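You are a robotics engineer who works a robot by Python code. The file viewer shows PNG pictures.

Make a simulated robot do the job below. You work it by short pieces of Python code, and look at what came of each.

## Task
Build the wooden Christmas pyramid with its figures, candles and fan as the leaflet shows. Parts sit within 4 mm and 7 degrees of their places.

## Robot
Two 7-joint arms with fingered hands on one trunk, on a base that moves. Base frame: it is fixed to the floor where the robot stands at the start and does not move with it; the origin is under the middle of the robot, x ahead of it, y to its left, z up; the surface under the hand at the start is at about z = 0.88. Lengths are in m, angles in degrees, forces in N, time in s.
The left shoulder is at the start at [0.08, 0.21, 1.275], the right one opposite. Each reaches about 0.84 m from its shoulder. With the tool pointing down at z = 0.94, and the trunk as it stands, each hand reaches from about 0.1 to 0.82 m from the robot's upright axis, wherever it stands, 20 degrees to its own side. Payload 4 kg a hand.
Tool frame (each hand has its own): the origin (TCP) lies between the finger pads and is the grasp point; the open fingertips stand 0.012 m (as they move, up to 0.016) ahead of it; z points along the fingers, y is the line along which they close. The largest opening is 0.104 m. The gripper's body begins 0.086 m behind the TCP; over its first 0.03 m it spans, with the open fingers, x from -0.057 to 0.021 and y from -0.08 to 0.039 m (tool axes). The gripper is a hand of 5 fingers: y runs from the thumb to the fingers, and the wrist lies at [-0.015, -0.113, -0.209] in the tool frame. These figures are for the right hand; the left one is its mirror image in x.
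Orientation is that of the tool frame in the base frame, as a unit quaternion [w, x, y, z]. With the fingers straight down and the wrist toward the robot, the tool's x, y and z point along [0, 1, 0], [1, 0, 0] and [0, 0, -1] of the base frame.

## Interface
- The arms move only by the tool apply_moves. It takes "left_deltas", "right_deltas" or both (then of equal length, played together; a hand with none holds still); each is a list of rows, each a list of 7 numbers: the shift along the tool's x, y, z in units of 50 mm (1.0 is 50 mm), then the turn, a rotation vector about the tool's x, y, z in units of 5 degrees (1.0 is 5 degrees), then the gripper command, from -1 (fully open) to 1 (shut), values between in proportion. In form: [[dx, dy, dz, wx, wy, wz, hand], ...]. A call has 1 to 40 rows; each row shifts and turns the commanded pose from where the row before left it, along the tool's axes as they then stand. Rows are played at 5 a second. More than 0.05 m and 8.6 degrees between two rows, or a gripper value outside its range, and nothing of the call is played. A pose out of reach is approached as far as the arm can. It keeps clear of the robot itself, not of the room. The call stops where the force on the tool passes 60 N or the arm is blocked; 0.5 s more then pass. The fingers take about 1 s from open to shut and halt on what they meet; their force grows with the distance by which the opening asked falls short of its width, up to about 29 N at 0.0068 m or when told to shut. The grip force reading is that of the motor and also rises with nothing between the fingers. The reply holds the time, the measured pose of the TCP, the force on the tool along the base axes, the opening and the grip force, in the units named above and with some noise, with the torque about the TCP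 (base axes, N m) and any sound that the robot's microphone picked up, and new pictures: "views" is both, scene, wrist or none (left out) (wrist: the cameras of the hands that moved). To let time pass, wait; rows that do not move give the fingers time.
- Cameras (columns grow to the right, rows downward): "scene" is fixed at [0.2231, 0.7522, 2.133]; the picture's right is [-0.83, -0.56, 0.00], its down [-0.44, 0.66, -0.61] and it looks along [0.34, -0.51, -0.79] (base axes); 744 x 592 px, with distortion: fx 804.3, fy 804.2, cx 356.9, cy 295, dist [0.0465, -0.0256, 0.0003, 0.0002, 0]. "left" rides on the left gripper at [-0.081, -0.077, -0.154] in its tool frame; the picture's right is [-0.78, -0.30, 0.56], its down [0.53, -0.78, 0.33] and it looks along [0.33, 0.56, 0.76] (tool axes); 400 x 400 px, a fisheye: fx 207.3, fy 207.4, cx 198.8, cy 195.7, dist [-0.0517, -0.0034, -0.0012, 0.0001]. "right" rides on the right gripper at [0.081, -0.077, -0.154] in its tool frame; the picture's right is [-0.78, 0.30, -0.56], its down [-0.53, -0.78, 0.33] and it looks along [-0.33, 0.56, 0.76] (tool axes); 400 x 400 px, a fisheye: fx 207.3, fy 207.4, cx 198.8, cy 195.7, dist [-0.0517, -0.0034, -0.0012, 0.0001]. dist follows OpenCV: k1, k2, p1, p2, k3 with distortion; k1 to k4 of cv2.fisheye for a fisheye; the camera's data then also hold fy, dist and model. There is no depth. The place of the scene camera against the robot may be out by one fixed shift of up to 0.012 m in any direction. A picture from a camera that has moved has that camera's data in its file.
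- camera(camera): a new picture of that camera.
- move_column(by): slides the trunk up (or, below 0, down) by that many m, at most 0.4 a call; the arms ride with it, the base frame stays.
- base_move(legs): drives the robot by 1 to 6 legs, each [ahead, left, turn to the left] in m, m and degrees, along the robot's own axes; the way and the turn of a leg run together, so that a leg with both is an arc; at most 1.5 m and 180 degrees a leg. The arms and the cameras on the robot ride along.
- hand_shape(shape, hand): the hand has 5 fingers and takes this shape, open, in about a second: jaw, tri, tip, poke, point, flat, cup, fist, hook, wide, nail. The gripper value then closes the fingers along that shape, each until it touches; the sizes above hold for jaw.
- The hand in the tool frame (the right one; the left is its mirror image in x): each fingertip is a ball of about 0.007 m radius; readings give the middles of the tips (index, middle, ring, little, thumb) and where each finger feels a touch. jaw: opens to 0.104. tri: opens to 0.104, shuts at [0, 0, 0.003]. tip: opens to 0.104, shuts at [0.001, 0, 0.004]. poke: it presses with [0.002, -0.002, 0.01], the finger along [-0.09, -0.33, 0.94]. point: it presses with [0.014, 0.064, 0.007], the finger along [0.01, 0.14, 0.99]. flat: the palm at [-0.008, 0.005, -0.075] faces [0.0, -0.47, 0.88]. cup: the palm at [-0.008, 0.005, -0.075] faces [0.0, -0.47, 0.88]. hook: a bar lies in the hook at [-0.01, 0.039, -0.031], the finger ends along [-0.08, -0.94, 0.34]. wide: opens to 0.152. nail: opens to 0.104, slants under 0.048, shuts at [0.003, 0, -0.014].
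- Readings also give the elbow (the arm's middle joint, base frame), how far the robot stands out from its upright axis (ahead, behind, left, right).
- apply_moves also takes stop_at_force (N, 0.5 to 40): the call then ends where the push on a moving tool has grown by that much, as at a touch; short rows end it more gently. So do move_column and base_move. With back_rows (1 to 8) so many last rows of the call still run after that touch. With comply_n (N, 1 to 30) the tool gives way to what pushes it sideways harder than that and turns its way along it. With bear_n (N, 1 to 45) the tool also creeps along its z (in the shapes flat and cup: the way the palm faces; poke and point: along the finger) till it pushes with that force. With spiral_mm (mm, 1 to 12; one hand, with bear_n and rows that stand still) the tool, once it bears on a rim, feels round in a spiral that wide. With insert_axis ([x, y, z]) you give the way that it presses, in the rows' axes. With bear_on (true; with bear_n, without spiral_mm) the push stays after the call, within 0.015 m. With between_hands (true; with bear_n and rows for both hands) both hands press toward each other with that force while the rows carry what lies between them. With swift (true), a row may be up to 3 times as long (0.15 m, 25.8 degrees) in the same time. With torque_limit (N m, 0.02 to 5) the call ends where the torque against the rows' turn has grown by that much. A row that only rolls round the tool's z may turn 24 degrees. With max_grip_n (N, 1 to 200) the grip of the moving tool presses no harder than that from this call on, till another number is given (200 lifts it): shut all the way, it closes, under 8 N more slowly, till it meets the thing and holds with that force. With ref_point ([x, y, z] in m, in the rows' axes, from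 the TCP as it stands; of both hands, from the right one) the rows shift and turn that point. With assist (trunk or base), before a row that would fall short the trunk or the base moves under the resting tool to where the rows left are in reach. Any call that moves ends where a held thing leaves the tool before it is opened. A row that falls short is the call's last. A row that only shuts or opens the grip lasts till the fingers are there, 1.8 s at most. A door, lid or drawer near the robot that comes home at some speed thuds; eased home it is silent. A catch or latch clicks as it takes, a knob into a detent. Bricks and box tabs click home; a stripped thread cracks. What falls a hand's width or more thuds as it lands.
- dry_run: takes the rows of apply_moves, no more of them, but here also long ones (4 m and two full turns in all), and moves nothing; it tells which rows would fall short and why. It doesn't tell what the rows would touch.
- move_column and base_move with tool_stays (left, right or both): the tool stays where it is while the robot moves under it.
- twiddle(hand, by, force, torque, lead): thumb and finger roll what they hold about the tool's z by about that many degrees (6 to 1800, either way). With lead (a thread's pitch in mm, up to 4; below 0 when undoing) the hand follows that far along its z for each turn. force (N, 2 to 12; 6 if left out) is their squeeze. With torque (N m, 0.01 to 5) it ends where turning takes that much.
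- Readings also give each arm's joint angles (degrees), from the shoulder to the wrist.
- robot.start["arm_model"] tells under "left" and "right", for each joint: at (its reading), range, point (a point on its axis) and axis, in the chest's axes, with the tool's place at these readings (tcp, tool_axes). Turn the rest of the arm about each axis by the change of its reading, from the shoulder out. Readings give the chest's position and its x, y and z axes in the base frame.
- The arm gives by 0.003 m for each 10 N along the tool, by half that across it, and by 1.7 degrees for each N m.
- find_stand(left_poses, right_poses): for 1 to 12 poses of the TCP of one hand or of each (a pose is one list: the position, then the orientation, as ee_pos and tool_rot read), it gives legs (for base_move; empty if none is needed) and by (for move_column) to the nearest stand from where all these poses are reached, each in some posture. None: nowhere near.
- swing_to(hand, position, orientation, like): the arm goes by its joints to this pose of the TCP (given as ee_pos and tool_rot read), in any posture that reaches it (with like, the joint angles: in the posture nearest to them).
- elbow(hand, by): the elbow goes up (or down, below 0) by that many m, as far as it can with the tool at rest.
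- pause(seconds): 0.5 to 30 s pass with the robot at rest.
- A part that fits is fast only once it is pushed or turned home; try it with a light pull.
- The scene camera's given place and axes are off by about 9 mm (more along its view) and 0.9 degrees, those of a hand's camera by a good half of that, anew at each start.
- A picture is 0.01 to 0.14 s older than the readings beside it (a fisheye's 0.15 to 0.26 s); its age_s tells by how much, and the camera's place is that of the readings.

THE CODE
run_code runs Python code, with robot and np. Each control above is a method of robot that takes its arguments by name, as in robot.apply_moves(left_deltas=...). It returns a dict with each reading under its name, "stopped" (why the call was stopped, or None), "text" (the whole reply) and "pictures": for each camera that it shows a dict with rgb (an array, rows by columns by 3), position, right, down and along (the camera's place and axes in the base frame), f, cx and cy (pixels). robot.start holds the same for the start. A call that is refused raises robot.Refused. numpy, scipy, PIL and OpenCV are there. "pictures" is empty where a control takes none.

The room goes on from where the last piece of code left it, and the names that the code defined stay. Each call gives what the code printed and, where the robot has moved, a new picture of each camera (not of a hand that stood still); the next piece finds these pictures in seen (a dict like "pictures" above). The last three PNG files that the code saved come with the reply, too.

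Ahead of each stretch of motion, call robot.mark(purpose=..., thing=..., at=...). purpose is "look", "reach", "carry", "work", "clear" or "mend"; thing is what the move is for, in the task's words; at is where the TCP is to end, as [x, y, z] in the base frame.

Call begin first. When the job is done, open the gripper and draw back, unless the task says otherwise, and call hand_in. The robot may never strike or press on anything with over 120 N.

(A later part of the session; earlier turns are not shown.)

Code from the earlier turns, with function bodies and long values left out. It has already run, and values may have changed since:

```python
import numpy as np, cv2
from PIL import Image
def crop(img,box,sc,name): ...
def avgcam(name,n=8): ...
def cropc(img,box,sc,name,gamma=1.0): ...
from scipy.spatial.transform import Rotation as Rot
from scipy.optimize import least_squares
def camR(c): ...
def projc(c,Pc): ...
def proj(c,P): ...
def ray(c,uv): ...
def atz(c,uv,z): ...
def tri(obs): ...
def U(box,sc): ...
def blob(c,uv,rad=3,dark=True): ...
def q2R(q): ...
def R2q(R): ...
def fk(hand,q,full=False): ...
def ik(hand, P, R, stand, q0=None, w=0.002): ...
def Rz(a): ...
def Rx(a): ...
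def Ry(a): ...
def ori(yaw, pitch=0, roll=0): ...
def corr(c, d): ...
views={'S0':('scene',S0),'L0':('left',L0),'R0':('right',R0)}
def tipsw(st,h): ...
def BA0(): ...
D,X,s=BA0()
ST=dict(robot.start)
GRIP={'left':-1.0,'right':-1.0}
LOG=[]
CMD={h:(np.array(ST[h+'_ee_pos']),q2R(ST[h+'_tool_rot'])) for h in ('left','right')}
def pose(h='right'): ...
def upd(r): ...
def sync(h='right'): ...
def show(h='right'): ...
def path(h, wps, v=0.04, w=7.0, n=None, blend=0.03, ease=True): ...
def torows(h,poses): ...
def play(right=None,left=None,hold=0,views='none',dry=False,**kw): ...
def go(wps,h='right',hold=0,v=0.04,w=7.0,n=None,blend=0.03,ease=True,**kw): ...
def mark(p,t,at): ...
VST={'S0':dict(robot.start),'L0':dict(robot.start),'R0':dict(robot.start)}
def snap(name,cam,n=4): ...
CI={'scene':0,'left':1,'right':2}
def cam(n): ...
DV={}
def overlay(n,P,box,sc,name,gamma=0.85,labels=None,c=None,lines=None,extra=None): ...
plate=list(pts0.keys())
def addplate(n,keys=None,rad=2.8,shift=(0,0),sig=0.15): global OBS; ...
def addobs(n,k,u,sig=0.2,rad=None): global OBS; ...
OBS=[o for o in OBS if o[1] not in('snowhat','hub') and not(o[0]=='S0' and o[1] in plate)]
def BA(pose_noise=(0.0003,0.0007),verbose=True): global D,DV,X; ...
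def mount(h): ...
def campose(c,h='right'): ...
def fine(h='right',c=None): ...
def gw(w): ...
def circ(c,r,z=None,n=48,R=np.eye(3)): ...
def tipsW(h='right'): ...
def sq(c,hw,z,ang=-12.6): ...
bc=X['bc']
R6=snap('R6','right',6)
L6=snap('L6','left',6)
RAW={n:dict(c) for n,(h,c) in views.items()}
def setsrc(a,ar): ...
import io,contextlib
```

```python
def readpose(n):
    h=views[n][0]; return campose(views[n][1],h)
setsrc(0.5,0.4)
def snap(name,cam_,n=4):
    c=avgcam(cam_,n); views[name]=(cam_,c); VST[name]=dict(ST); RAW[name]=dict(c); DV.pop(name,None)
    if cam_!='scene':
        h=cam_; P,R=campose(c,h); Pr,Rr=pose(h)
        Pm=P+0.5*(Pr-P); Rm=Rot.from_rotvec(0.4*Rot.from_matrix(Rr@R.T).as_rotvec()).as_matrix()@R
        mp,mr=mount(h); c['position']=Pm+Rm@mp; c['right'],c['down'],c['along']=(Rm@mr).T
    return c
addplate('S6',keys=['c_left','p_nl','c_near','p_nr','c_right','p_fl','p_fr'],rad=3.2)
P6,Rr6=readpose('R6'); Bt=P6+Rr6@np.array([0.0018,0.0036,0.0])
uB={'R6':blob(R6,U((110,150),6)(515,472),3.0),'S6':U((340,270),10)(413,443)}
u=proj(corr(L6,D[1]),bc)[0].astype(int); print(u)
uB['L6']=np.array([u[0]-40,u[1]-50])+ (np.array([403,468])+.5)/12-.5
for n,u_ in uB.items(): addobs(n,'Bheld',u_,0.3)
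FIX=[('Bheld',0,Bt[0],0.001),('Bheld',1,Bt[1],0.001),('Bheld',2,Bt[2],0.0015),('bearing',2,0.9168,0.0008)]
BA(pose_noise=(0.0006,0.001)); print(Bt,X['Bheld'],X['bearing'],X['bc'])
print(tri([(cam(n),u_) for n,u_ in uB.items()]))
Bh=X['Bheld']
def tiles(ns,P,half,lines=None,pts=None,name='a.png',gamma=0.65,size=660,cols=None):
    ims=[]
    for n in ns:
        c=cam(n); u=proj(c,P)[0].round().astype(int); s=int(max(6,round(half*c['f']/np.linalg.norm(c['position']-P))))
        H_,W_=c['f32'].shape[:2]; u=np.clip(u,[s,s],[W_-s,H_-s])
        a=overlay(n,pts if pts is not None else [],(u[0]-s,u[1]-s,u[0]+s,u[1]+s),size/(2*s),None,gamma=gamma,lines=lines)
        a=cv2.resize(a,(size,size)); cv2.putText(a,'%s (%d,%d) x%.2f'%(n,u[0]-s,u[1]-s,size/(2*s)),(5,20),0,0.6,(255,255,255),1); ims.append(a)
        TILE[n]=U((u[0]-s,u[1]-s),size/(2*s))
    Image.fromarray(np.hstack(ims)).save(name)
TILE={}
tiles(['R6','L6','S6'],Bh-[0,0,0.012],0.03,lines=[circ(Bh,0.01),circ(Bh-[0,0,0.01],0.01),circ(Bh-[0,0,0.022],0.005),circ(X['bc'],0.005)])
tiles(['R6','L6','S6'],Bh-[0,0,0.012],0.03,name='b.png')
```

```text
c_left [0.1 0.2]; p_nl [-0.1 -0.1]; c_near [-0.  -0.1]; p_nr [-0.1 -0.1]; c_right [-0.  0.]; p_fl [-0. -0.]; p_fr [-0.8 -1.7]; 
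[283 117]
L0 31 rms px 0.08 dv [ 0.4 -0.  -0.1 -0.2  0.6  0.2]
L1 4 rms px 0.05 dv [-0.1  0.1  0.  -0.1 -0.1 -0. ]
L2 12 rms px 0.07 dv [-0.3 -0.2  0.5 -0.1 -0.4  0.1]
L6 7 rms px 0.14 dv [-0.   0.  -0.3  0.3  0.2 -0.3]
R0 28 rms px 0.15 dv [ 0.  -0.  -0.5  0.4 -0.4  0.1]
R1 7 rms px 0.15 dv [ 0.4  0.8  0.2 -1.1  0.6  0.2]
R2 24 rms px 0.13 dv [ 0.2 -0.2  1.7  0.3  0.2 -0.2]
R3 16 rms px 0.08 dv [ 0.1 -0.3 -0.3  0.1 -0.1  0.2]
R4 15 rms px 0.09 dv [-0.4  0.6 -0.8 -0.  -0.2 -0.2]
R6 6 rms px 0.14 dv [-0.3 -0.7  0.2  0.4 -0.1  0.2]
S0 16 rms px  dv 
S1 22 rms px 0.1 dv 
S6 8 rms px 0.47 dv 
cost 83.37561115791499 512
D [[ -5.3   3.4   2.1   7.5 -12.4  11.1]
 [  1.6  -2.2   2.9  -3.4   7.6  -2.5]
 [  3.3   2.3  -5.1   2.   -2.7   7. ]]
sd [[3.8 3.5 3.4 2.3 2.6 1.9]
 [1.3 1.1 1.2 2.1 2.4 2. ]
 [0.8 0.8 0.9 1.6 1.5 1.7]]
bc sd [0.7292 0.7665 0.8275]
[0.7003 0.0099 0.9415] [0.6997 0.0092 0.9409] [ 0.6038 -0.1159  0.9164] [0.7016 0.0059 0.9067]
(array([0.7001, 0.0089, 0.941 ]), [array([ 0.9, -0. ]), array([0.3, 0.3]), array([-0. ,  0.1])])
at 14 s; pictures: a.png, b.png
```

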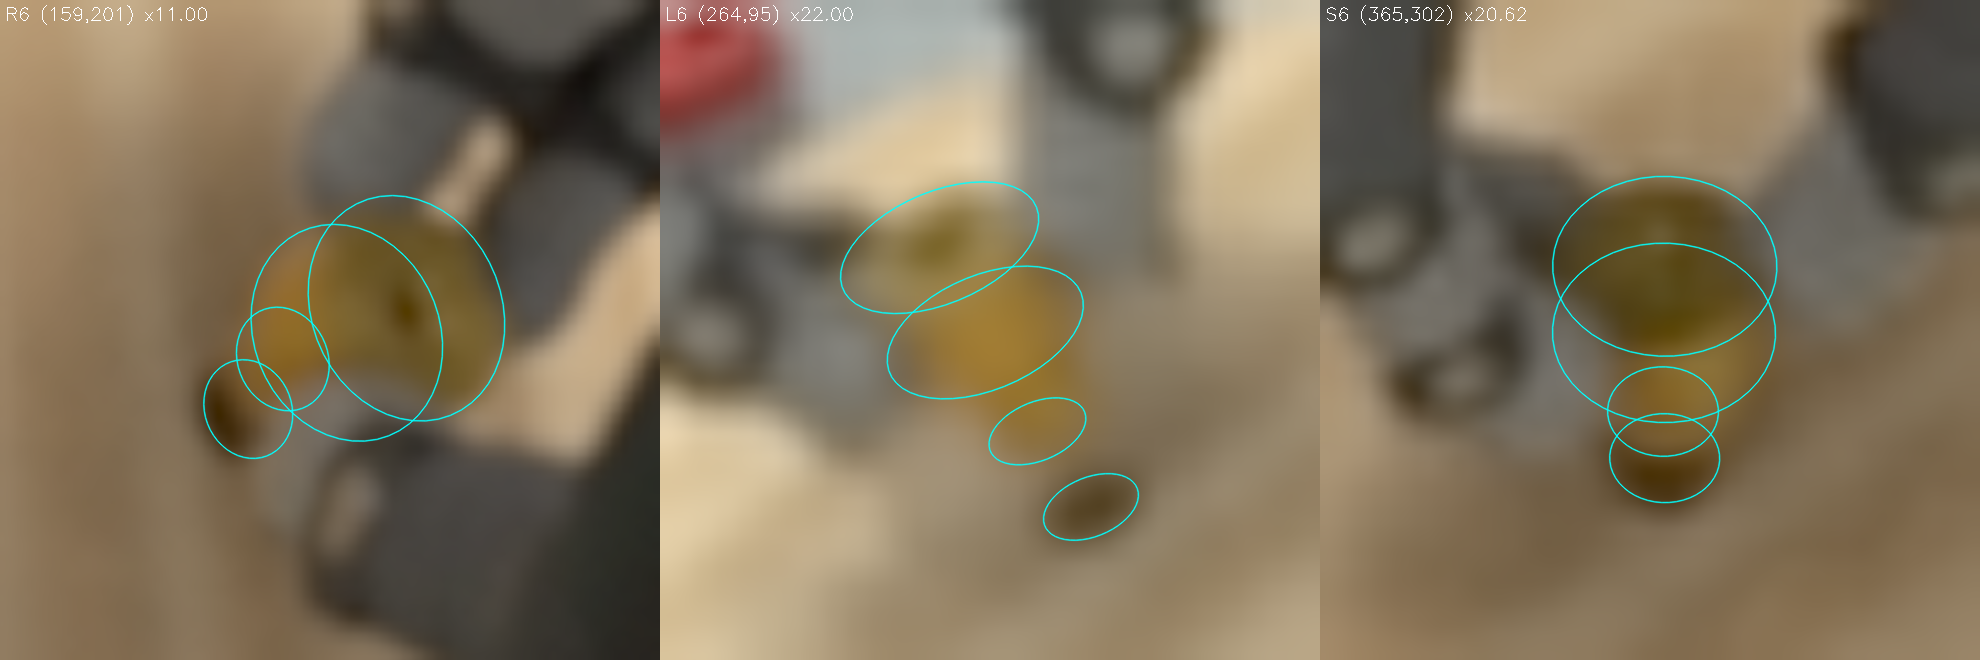

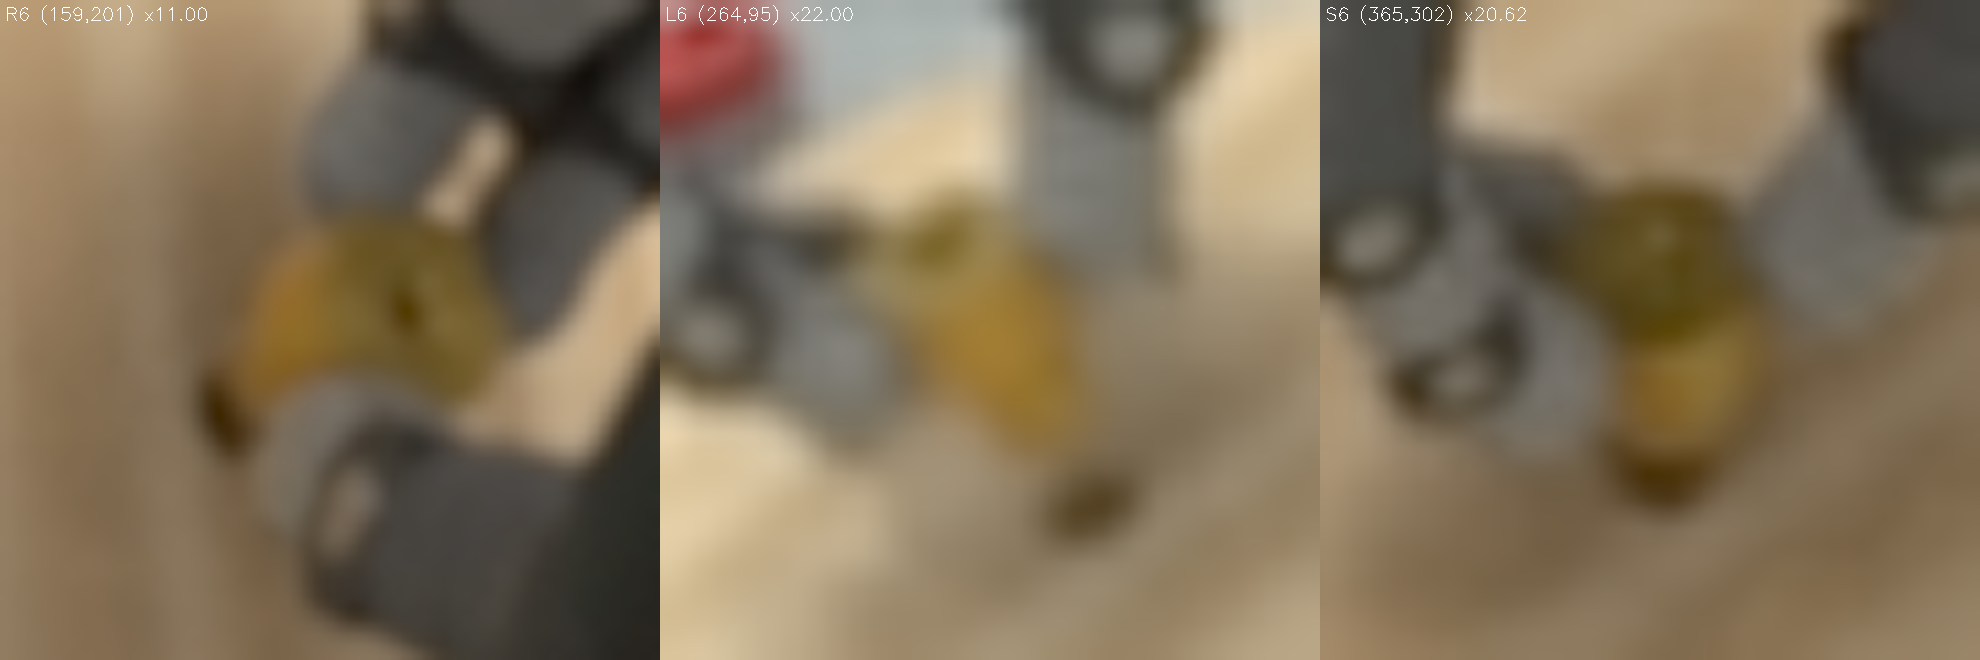

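```python
OBS=[o for o in OBS if not(o[0]=='S6' and o[1]=='p_fr')]
def rel(d,h='right',**kw):
    P,R=CMD[h]; return go([(P+np.array(d),R)],h=h,**kw)
PL={k:X[k].copy() for k in plate}
def pnp(n,keys,radmm=5.0,prior=(0.001,0.002),verbose=True,pts=None,shift=(0,0)):
    # refine this view's pose on known dark holes
    pts=PL if pts is None else pts
    h,c0=views[n]; base=corr(c0,D[CI[h]]); c=base; us_=None
    for it in range(2):
        us_=[]
        for k in keys:
            rp=radmm*1e-3*c['f']/np.linalg.norm(c['position']-pts[k])
            us_.append(blob(c,proj(c,pts[k])[0]+(np.array(shift) if it==0 else 0),max(2.6,rp)))
        us_=np.array(us_); Pw=np.array([pts[k] for k in keys])
        f=lambda d:np.r_[((proj(corr(base,d),Pw)-us_)/0.12).ravel(),d[:3]/prior[0],d[3:]/prior[1]]
        s=least_squares(f,np.zeros(6),loss='soft_l1',x_scale=1e-3); c=corr(base,s.x)
    DV[n]=s.x; e=proj(c,Pw)-us_
    if verbose: print(n,'pnp dv',(s.x*1000).round(1),'res',dict(zip(keys,np.hypot(*e.T).round(2).tolist())))
    return c
d=X['bc']-Bh; d[2]=-0.008
rel(d,n=3,hold=3)
snap('R7','right',4); snap('L7','left',4); snap('S7','scene',4); fine(c=RAW['R7'])
c6=cam('R6'); c7=pnp('R7',['c_left','p_nl','c_near','p_nr','c_right']); pnp('L7',['c_left','p_nl','c_near','p_nr','c_right','p_fl'])
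def carry(P,ca,cb): return (np.array(P)-ca['position'])@camR(ca)@camR(cb).T+cb['position']
B7=carry(Bh,c6,c7); print(B7,(B7-X['bc'])*1000, blob(views['R7'][1],uB['R6'],3.0)-uB['R6'])
tiles(['R7','L7','S7'],B7-[0,0,0.012],0.03,lines=[circ(B7,0.01),circ(B7-[0,0,0.01],0.01),circ(B7-[0,0,0.022],0.005),circ(X['bc'],0.005)])
```

```text
t 15.7 right P [0.7016 0.0038 0.9327] err mm [ 0.8  1.7 -0.7] rot err [ 0.11  0.1  -0.07] F [0.5, -0.4, -0.3] T [-0.02, 0.0, -0.02] w 0.0153 gf 10.3 stopped None
fine right [0.7012 0.0024 0.9331] vs cmd mm [ 0.3  0.3 -0.3] deg [-0.06  0.06 -0.02]
R7 pnp dv [-0.3 -1.  -0.7  0.4  0.4  1.8] res {'c_left': 0.11, 'p_nl': 0.05, 'c_near': 0.0, 'p_nr': 0.08, 'c_right': 0.04}
L7 pnp dv [-0.2  0.5 -0.7  1.2  0.2 -0.5] res {'c_left': 0.08, 'p_nl': 0.04, 'c_near': 0.09, 'p_nr': 0.04, 'c_right': 0.54, 'p_fl': 0.11}
[0.7016 0.0064 0.9332] [ 0.0871  0.45   26.5529] [0.0804 0.3957]
at 16 s; pictures: scene, right, a.png
```

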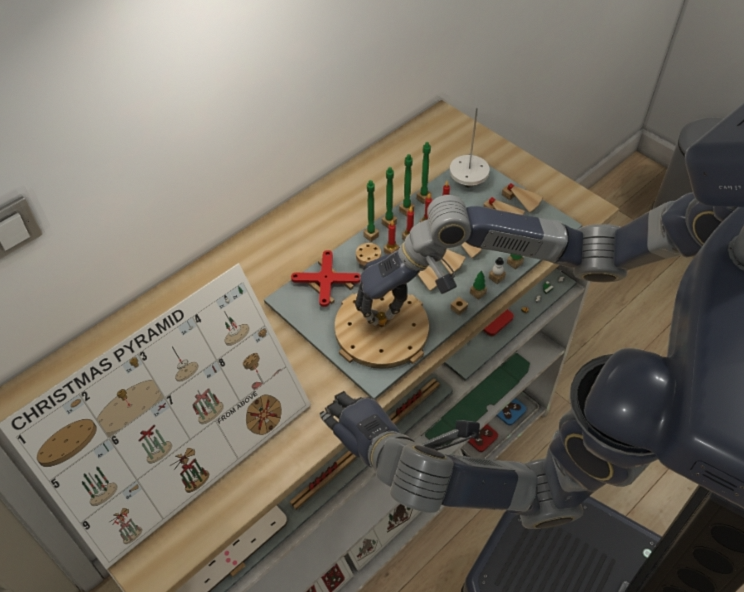

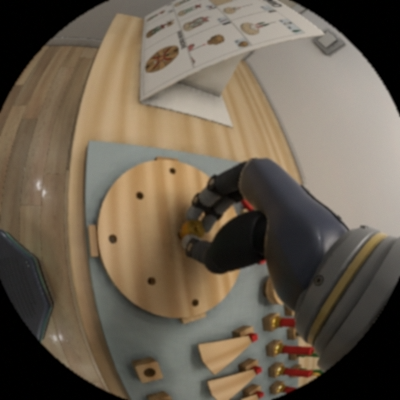

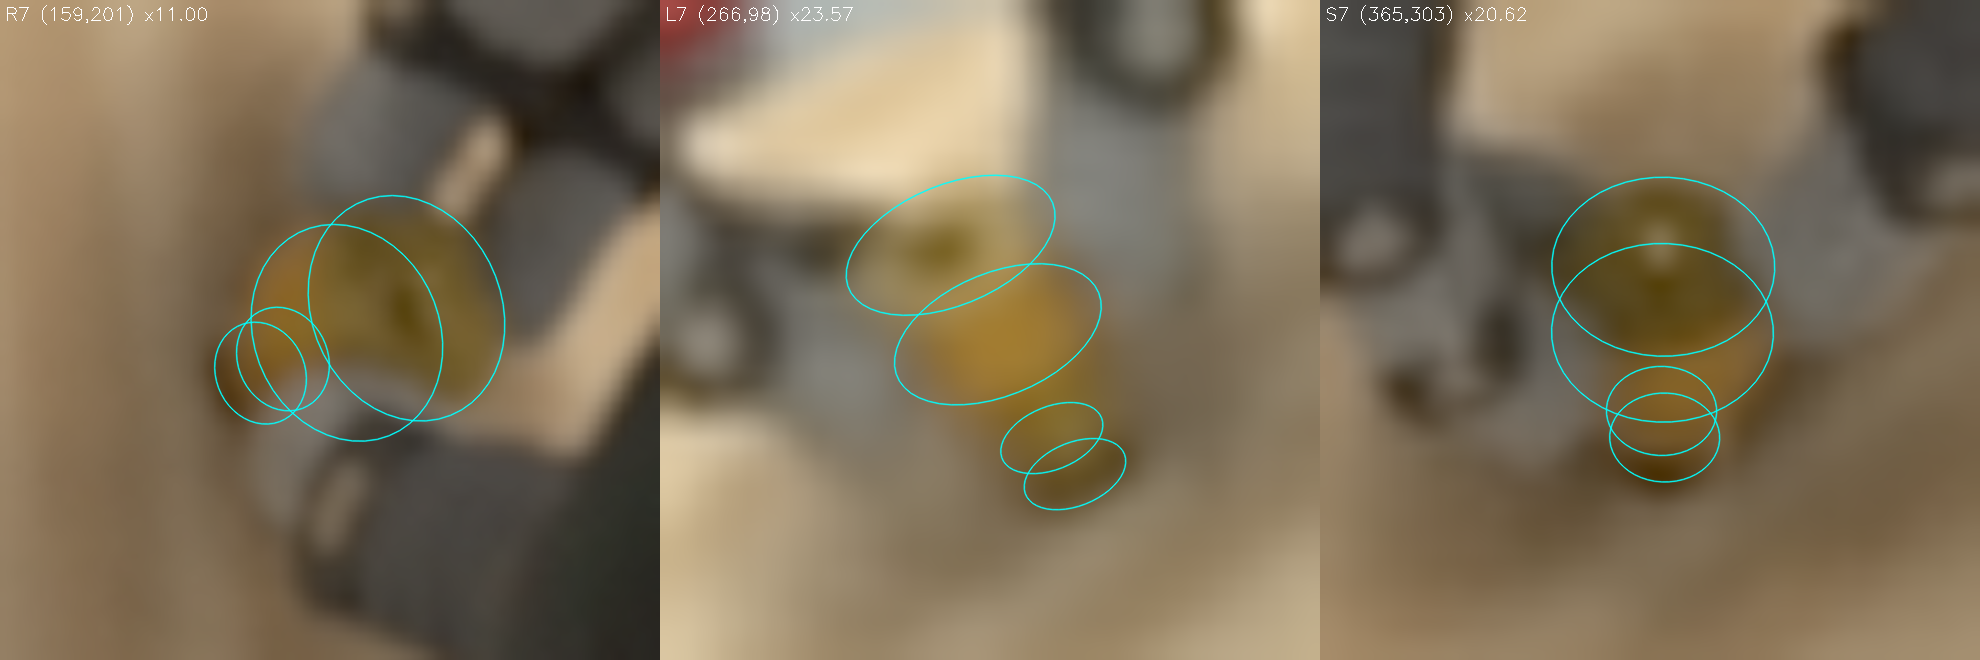

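```python
def down(dist,f=6,step=0.003,d=(0,0),h='right',hold=0,**kw):
    P,R=CMD[h]; n=int(np.ceil(dist/step)); z0=P[2]
    ps=[(P+np.array([d[0]*min(1,(i+1)/2),d[1]*min(1,(i+1)/2),-dist*(i+1)/n]),R,GRIP[h]) for i in range(n)]
    r=play(**{h:ps},stop_at_force=f,hold=hold,**kw); show(h); print('went down mm',round((z0-pose(h)[0][2])*1000,1),{k:v for k,v in r.items() if 'sound' in k or 'heard' in k or 'mean' in k}); return r
r=down(0.021,f=7,d=(0,-0.0003)); print(r['text'])
snap('R8','right',4); snap('L8','left',4); snap('S8','scene',4); fine(c=RAW['R8'])
c8=pnp('R8',['c_left','p_nl','c_near','p_nr','c_right']); B8=carry(Bh,c6,c8); print((B8-X['bc'])*1000)
Bs=X['bc']+[0,0,0.01]
tiles(['R8','L8','S8'],Bs,0.03,lines=[circ(Bs,0.01),circ(Bs-[0,0,0.01],0.01)])
```

```text
t 17.7 right P [0.7014 0.0039 0.9205] err mm [0. 0. 0.] rot err [0. 0. 0.] F [-1.3, 0.4, 2.2] T [0.01, -0.05, 0.01] w 0.0154 gf 10.4 stopped stopped in row 7 (right hand): the force on the tool changed by as much as was asked; the commanded pose now lies on the row's line, as far along as the tool got
went down mm 12.6 {}
t: 17.7
left_ee_pos: [0.5601, 0.2707, 1.0202]
left_tool_rot: [0.112, 0.836, 0.533, 0.068]
left_force: [0.0, -0.1, -0.5]
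left_ft_torque: [0.01, -0.01, 0.01]
left_gripper_width: 0.1037
left_gripper_force: 0.0
left_shape: jaw
left_fingertips: [[-0.0068, 0.058, 0.0036], [0.0115, 0.0592, 0.0039], [0.0277, 0.0598, -0.0002], [0.043, 0.0573, -0.0188], [0.0, -0.0592, 0.0014]]
left_joint angles: [-13.3, 13.4, 57.4, 125.1, 38.9, -106.8, -49.8]
left_elbow: [0.2937, 0.1818, 0.9795]
right_ee_pos: [0.7014, 0.0039, 0.9205]
right_tool_rot: [-0.002, 0.385, 0.923, 0.004]
right_force: [-1.3, 0.4, 2.2]
right_ft_torque: [0.01, -0.05, 0.01]
right_gripper_width: 0.0154
right_gripper_force: 10.4
right_shape: tri
right_fingertips: [[0.0092, 0.0157, 0.0029], [-0.0089, 0.0132, 0.004], [-0.0254, -0.0037, -0.0657], [-0.0369, -0.0059, -0.0707], [0.0009, -0.0106, 0.0018]]
right_touch: [[0.0063, 0.0118, 0.0027], [-0.0089, 0.01, 0.0055], -, -, [0.0008, -0.0063, 0.0026]]
right_joint angles: [12.2, 37.3, -46.0, 80.3, 33.4, -69.3, -9.5]
right_elbow: [0.4033, -0.2579, 1.0296]
right joints allow a turn about the tool's z of: [150.0, -90.0]
trunk travel left (down, up): [-0.65, 0.19]
robot x, y, heading: [0.1611, 0.0014, 0.0]
stands out: [0.601, 0.27, 0.412, 0.33]
chest position: [0.1621, 0.0006, 1.2757]
chest axes: [[1.0, -0.0014, -0.0019], [0.0014, 1.0, -0.0003], [0.0019, 0.0003, 1.0]]
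stopped in row 7 (right hand): the force on the tool changed by as much as was asked; the commanded pose now lies on the row's line, as far along as the tool got
fine right [0.7012 0.0041 0.9195] vs cmd mm [-0.2  0.2 -1. ] deg [ 0.06 -0.01 -0.03]
R8 pnp dv [-0.5 -0.1  0.2  1.1 -0.1 -0.8] res {'c_left': 0.16, 'p_nl': 0.13, 'c_near': 0.1, 'p_nr': 0.02, 'c_right': 0.11}
[ 0.2949  0.8015 12.5905]
at 18 s; pictures: scene, right, a.png
```

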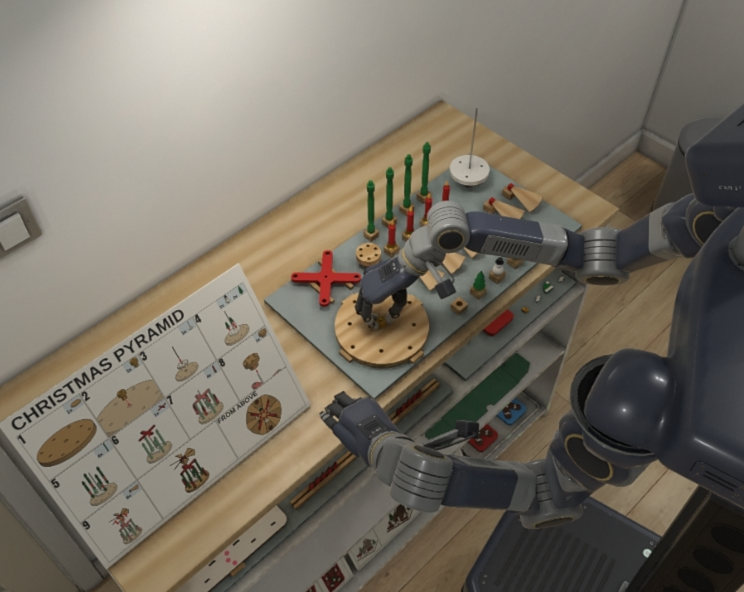

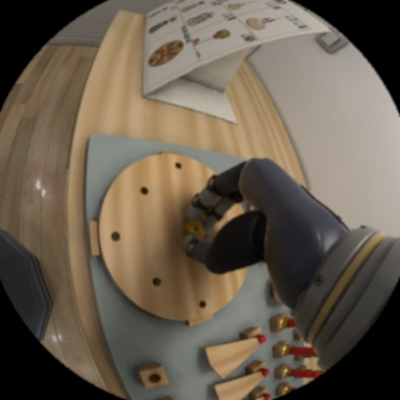

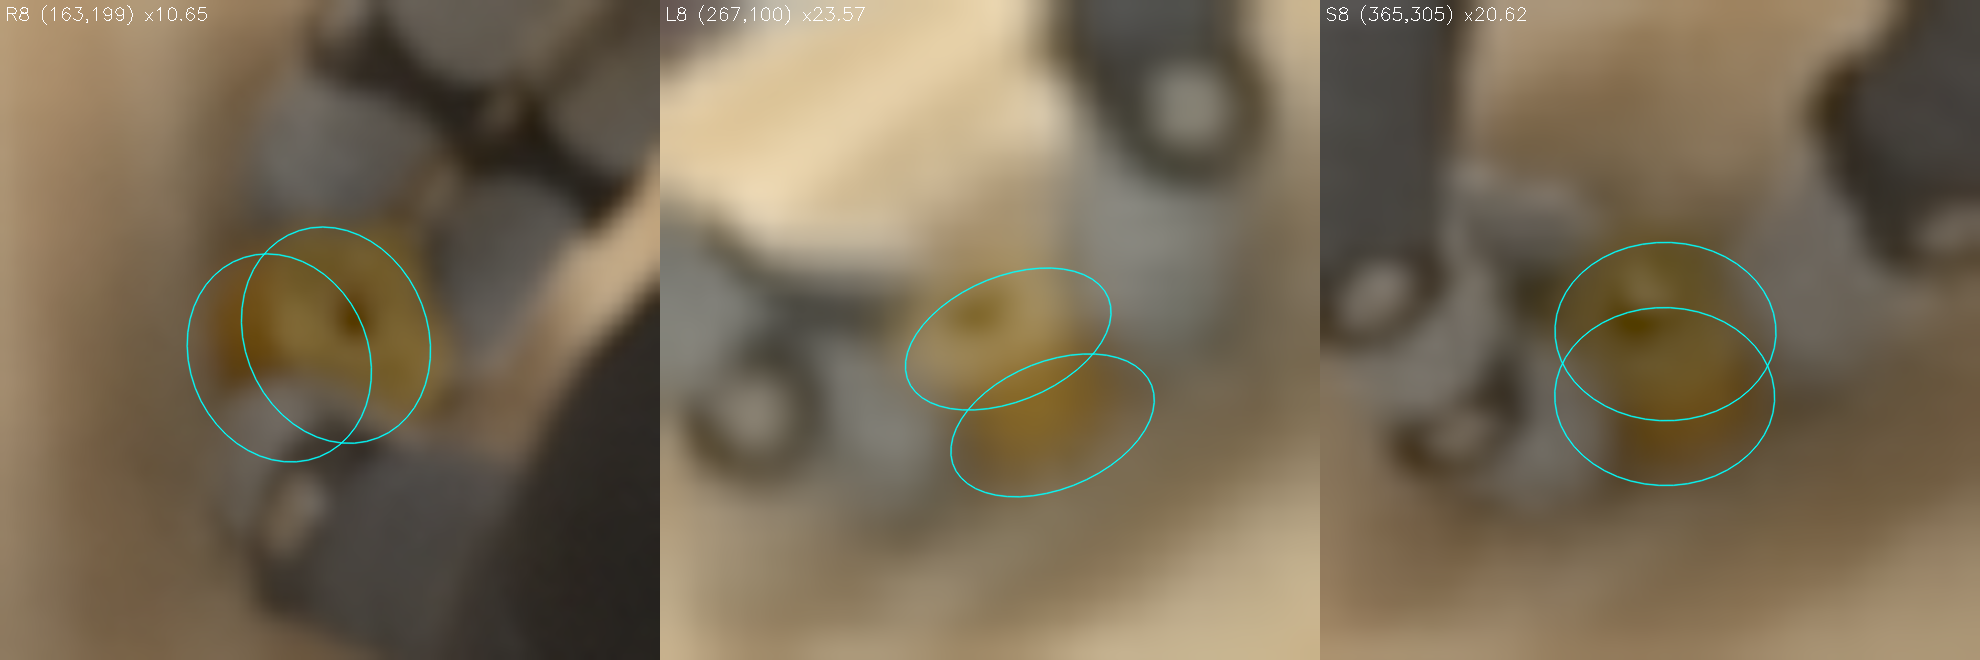

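```python
mark('work','bearing cup',(0.7006,0.003,0.916))
r=down(0.008,f=12,step=0.002,d=(-0.0009,-0.0009)); print(r['text'])
snap('R9','right',4); snap('L9','left',4); snap('S9','scene',4); fine(c=RAW['R9'])
c9=pnp('R9',['c_left','p_nl','c_near','p_nr','c_right']); B9=carry(Bh,c6,c9); print((B9-X['bc'])*1000)
pnp('L9',['c_left','p_nl','c_near','p_nr','p_fl'])
tiles(['R9','L9','S9'],Bs,0.03,lines=[circ(Bs,0.01),circ(Bs-[0,0,0.01],0.01)],pts=[Bs])
```

```text
t 18.7 right P [0.7011 0.0037 0.92  ] err mm [0.8 0.5 8.5] rot err [ 0.19 -0.58  0.03] F [-0.2, 0.1, 13.9] T [0.0, -0.05, 0.03] w 0.0154 gf 10.2 stopped None
went down mm -0.5 {}
t: 18.7
left_ee_pos: [0.5589, 0.2707, 1.0196]
left_tool_rot: [0.112, 0.836, 0.533, 0.068]
left_force: [-0.1, 0.1, -0.1]
left_ft_torque: [-0.04, -0.01, -0.05]
left_gripper_width: 0.1037
left_gripper_force: 0.1
left_shape: jaw
left_fingertips: [[-0.0068, 0.058, 0.0036], [0.0115, 0.0592, 0.0039], [0.0277, 0.0598, -0.0002], [0.043, 0.0573, -0.0188], [0.0, -0.0592, 0.0014]]
left_joint angles: [-13.3, 13.3, 57.5, 125.1, 38.9, -106.7, -49.9]
left_elbow: [0.2952, 0.1783, 0.9838]
right_ee_pos: [0.7011, 0.0037, 0.92]
right_tool_rot: [0.002, 0.385, 0.923, 0.008]
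right_force: [-0.2, 0.1, 13.9]
right_ft_torque: [0.0, -0.05, 0.03]
right_gripper_width: 0.0154
right_gripper_force: 10.2
right_shape: tri
right_fingertips: [[0.0092, 0.0157, 0.0029], [-0.0089, 0.0132, 0.004], [-0.0254, -0.0037, -0.0657], [-0.0369, -0.0059, -0.0707], [0.0009, -0.0106, 0.0018]]
right_touch: [[0.0062, 0.0123, 0.0028], [-0.0099, 0.0105, 0.0074], -, -, [0.0029, -0.0089, 0.0063]]
right_joint angles: [12.4, 36.8, -46.0, 80.3, 33.2, -68.6, -9.9]
right_elbow: [0.4042, -0.2614, 1.0268]
right joints allow a turn about the tool's z of: [150.0, -90.0]
trunk travel left (down, up): [-0.65, 0.19]
robot x, y, heading: [0.1611, 0.0014, 0.0]
stands out: [0.6, 0.27, 0.412, 0.33]
chest position: [0.1624, 0.0008, 1.2747]
chest axes: [[1.0, -0.0014, -0.0007], [0.0014, 1.0, -0.0004], [0.0007, 0.0004, 1.0]]
fine right [0.702  0.0033 0.9192] vs cmd mm [1.6 0.  7.7] deg [ 0.23 -0.64  0.01]
R9 pnp dv [-0.9 -0.5 -0.2  0.4 -0.3 -0.7] res {'c_left': 0.1, 'p_nl': 0.16, 'c_near': 0.03, 'p_nr': 0.03, 'c_right': 0.07}
[-0.0292  0.6355 12.3437]
L9 pnp dv [-0.3  0.2 -0.8  0.2 -0.6 -0.8] res {'c_left': 0.11, 'p_nl': 0.03, 'c_near': 0.06, 'p_nr': 0.01, 'p_fl': 0.13}
at 19 s; pictures: scene, a.png
```

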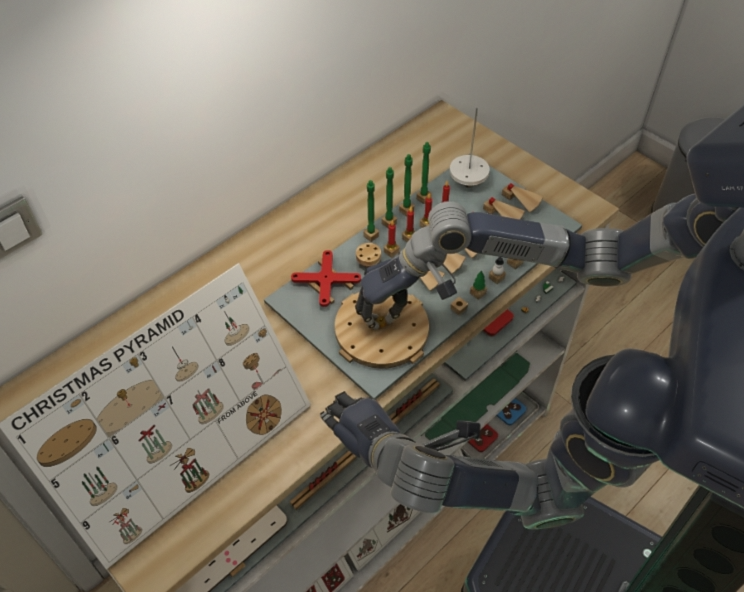

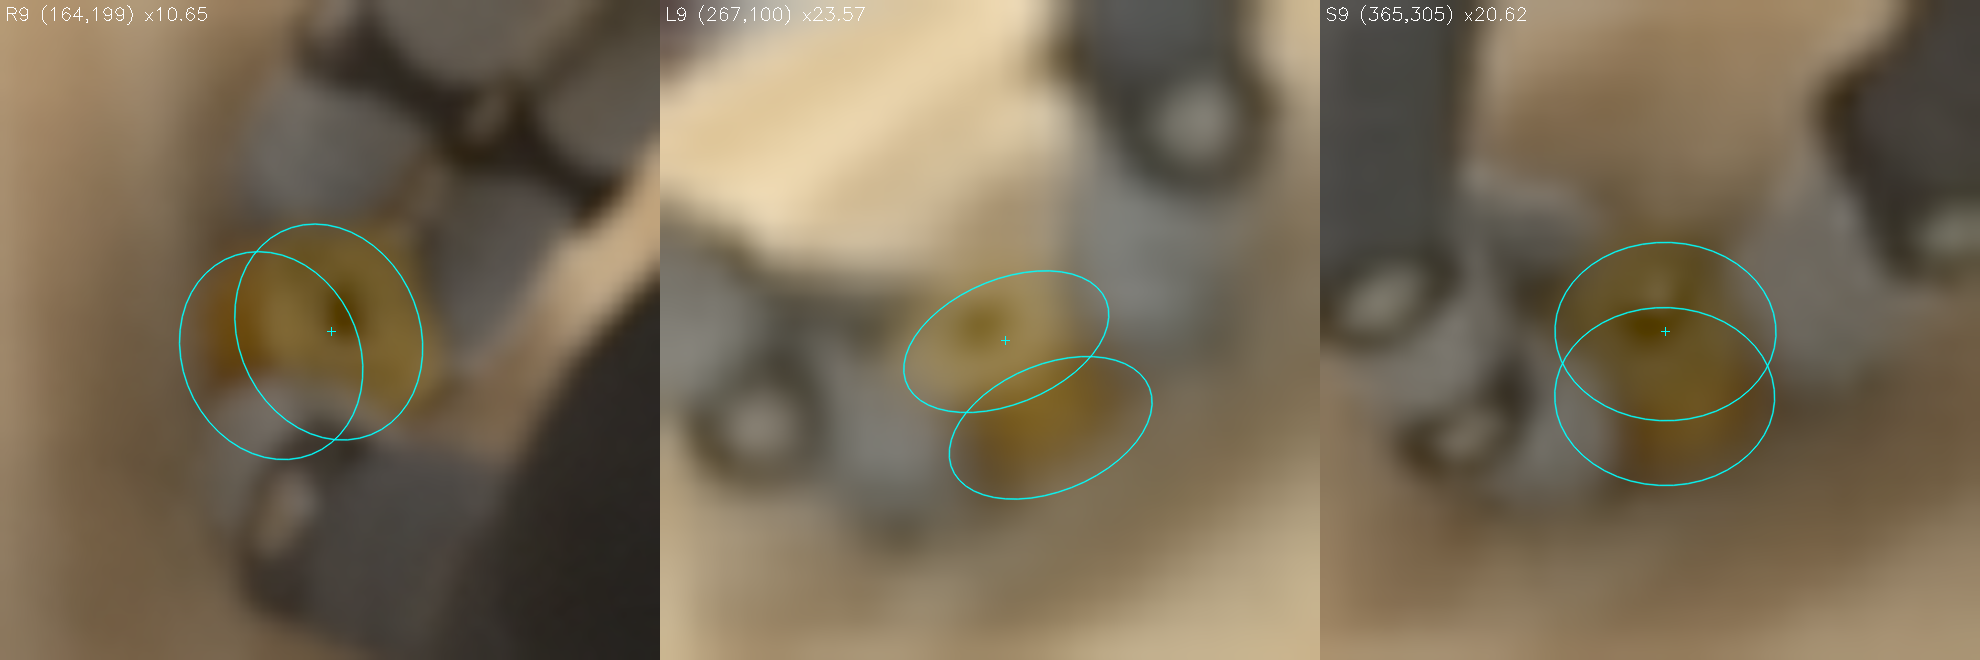

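```python
mark('clear','bearing cup',(0.701,0.004,0.945))
P,R=CMD['right']; CMD['right']=(P-[0,0,0.0075],R)
g=gw(0.036)
r=play(right=[(P+[0,0,0.001],R,1),(P+[0,0,0.001],R,g),(P+[0,0,0.001],R,g),(P+[0,0,0.005],R,g),(P+[0,0,0.016],R,g),(P+[0,0,0.026],R,g)],hold=3); show()
snap('R10','right',4); snap('L10','left',4); snap('S10','scene',4); fine(c=RAW['R10'])
pnp('R10',['c_left','p_nl','c_near','p_nr','c_right']); pnp('L10',['c_left','p_nl','c_near','p_nr','p_fl'])
tiles(['R10','L10','S10'],Bs,0.03,lines=[circ(Bs,0.01),circ(Bs-[0,0,0.01],0.01)],pts=[Bs])
tiles(['R10','L10','S10'],Bs,0.03,name='b.png')
```

```text
t 21.4 right P [0.7017 0.0031 0.9449] err mm [-0.3 -0.2 -0.3] rot err [-0.18  0.61  0.03] F [-0.3, -0.2, 0.2] T [-0.02, -0.05, 0.02] w 0.0375 gf 0.0 stopped None
fine right [0.702  0.0033 0.9461] vs cmd mm [-0.   0.   0.9] deg [-0.2   0.68 -0.08]
R10 pnp dv [-0.9 -0.1 -0.2  1.1 -0.4 -0.1] res {'c_left': 0.21, 'p_nl': 0.16, 'c_near': 0.07, 'p_nr': 0.1, 'c_right': 0.08}
L10 pnp dv [-0.1  1.2 -0.8 -0.5  0.  -0.3] res {'c_left': 0.12, 'p_nl': 0.03, 'c_near': 0.01, 'p_nr': 0.08, 'p_fl': 0.12}
at 21 s; pictures: scene, right, a.png, b.png
```

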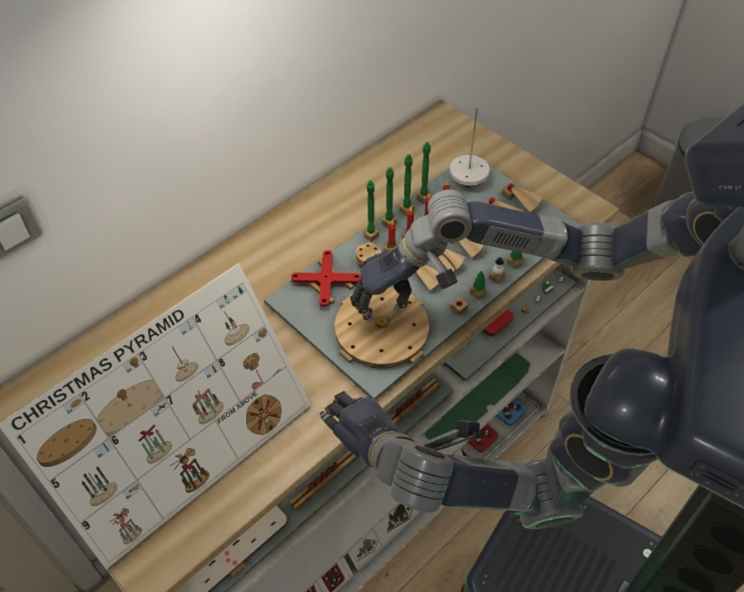

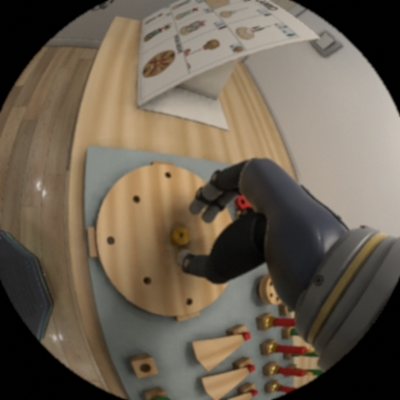

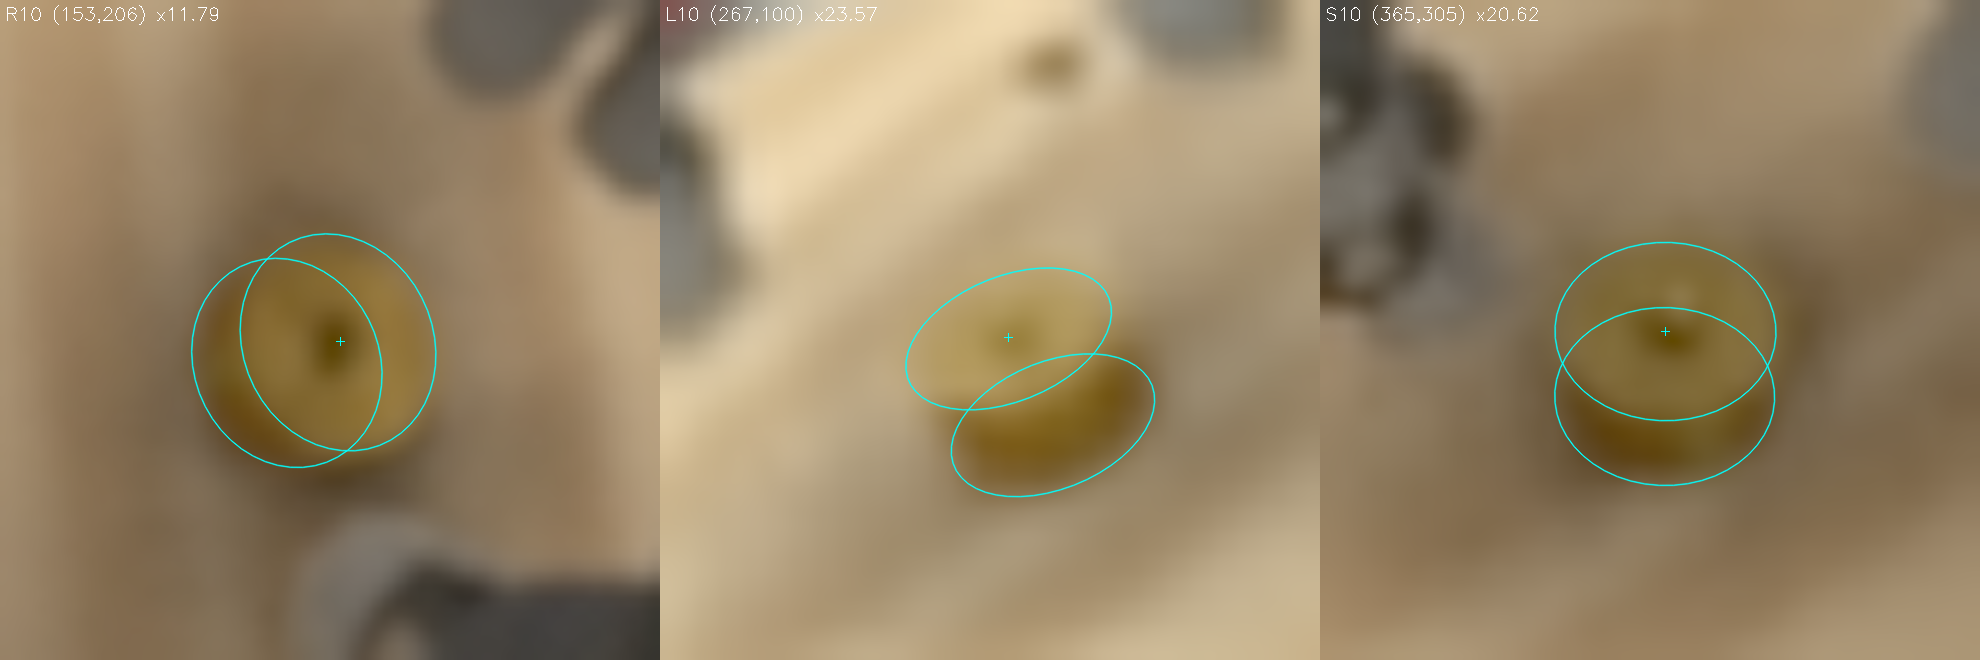

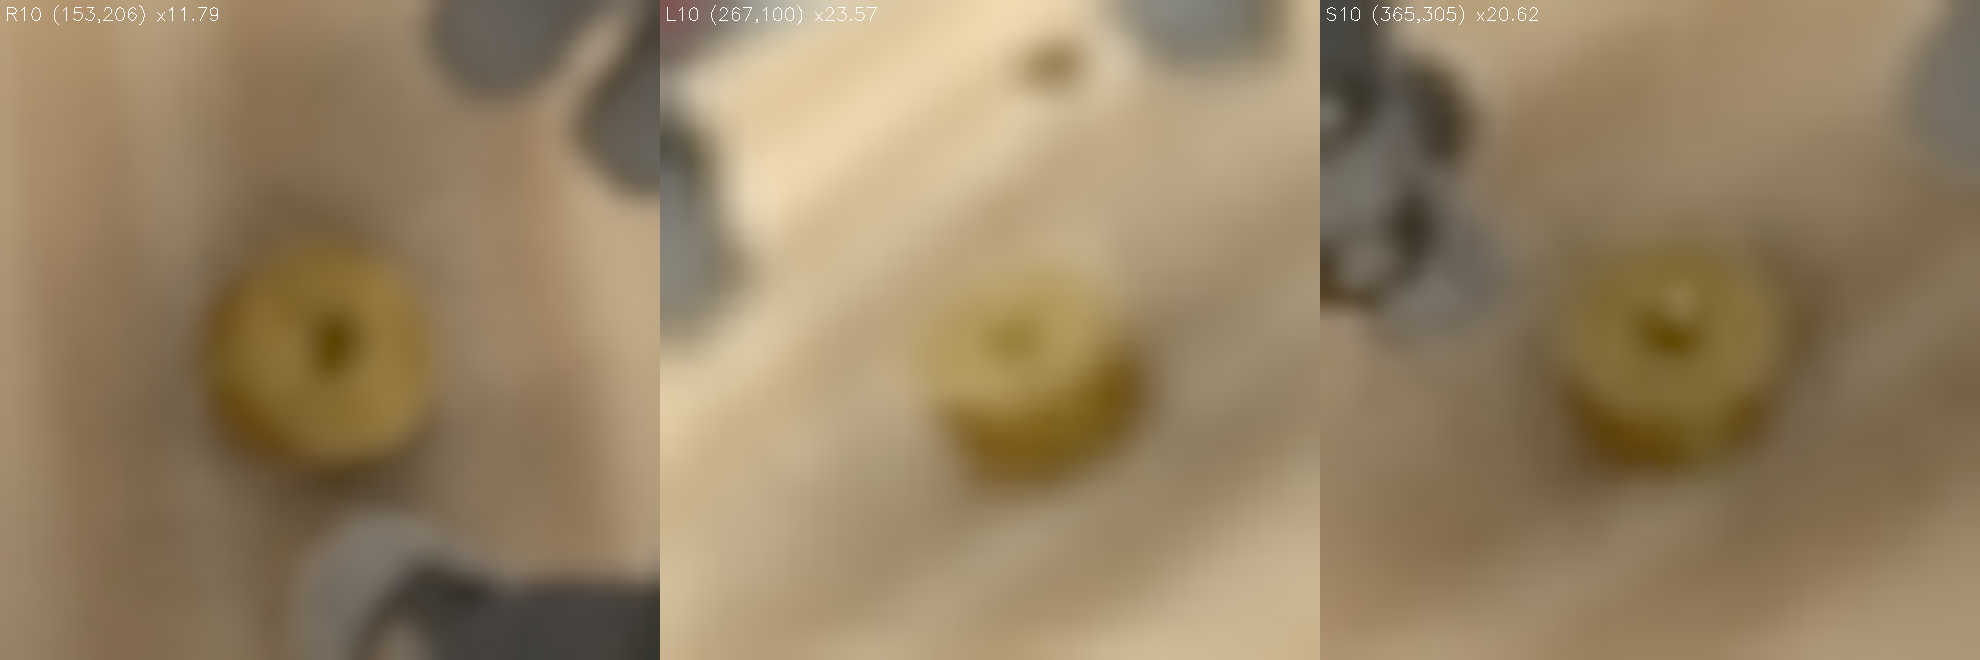

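```python
for k in X: print(k,X[k])
Tc=np.mean([X['t0'],X['t1'],X['t2']],0); print(Tc,[np.linalg.norm(X[k]-Tc) for k in ('t0','t1','t2')])
L_=[circ(Tc,0.04),circ(Tc-[0,0,0.006],0.04),np.array([Tc-[0,0,0.04],Tc+[0,0,0.16]])]
tiles(['S1','L1','L2'],Tc+[0,0,0.0],0.06,name='a.png')
tiles(['S1','L1','L2'],Tc+[0,0,0.0],0.06,name='b.png',lines=L_+[sq(Tc,0.012,0.9067)])
tiles(['S1','R0','R2'],Tc+[0,0,0.06],0.12,name='c.png',pts=[Tc+[0,0,0.16]])
```

```text
bc [0.7016 0.0059 0.9067]
bearing [ 0.6038 -0.1159  0.9164]
bl1 [ 0.7327 -0.1501  0.9176]
bl2 [ 0.7188 -0.2085  0.9177]
bl3 [ 0.7058 -0.267   0.9177]
bl4 [ 0.6921 -0.3255  0.9177]
bl5 [ 0.6786 -0.3838  0.9177]
c_far [ 0.7737 -0.0104  0.9067]
c_left [0.7183 0.0783 0.9067]
c_near [0.6293 0.0222 0.9067]
c_right [ 0.6847 -0.0663  0.9066]
can1 [ 0.7904 -0.1692  0.9804]
can4 [ 0.7563 -0.3214  0.9796]
cross [ 0.8561 -0.0313  0.9061]
hub [ 0.8113 -0.1149  0.9228]
matFL [0.9328 0.0709 0.8873]
matNL [0.6321 0.1376 0.8872]
p_fl [0.7521 0.0382 0.9066]
p_fr [ 0.7341 -0.0449  0.9067]
p_nl [0.6693 0.0569 0.9066]
p_nr [ 0.6503 -0.0261  0.9067]
pil1 [ 0.8491 -0.1816  1.046 ]
pil2 [ 0.8376 -0.2324  1.046 ]
pil3 [ 0.8267 -0.2836  1.046 ]
pil4 [ 0.8151 -0.3343  1.046 ]
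rodbot [ 0.757  -0.4278  0.9338]
rodtop [ 0.7593 -0.4284  1.0923]
snowhat [ 0.5791 -0.2206  0.9457]
tree1top [ 0.5914 -0.1697  0.9573]
h0 [ 0.8241 -0.1332  0.9206]
h1 [ 0.8083 -0.1355  0.9206]
h2 [ 0.7966 -0.1214  0.9206]
h3 [ 0.8039 -0.1057  0.9206]
h4 [ 0.8219 -0.1046  0.9206]
h5 [ 0.8307 -0.1172  0.9206]
matNR [ 0.4999 -0.4479  0.8873]
t0 [ 0.7847 -0.4341  0.933 ]
t1 [ 0.7403 -0.4481  0.933 ]
t2 [ 0.7506 -0.4022  0.9329]
tree2top [ 0.5672 -0.2771  0.9573]
Bheld [0.6997 0.0092 0.9409]
[ 0.7585 -0.4281  0.933 ] [np.float64(0.02687538645274618), np.float64(0.027046439601396344), np.float64(0.02714622919393346)]
at 21 s; pictures: a.png, b.png, c.png
```

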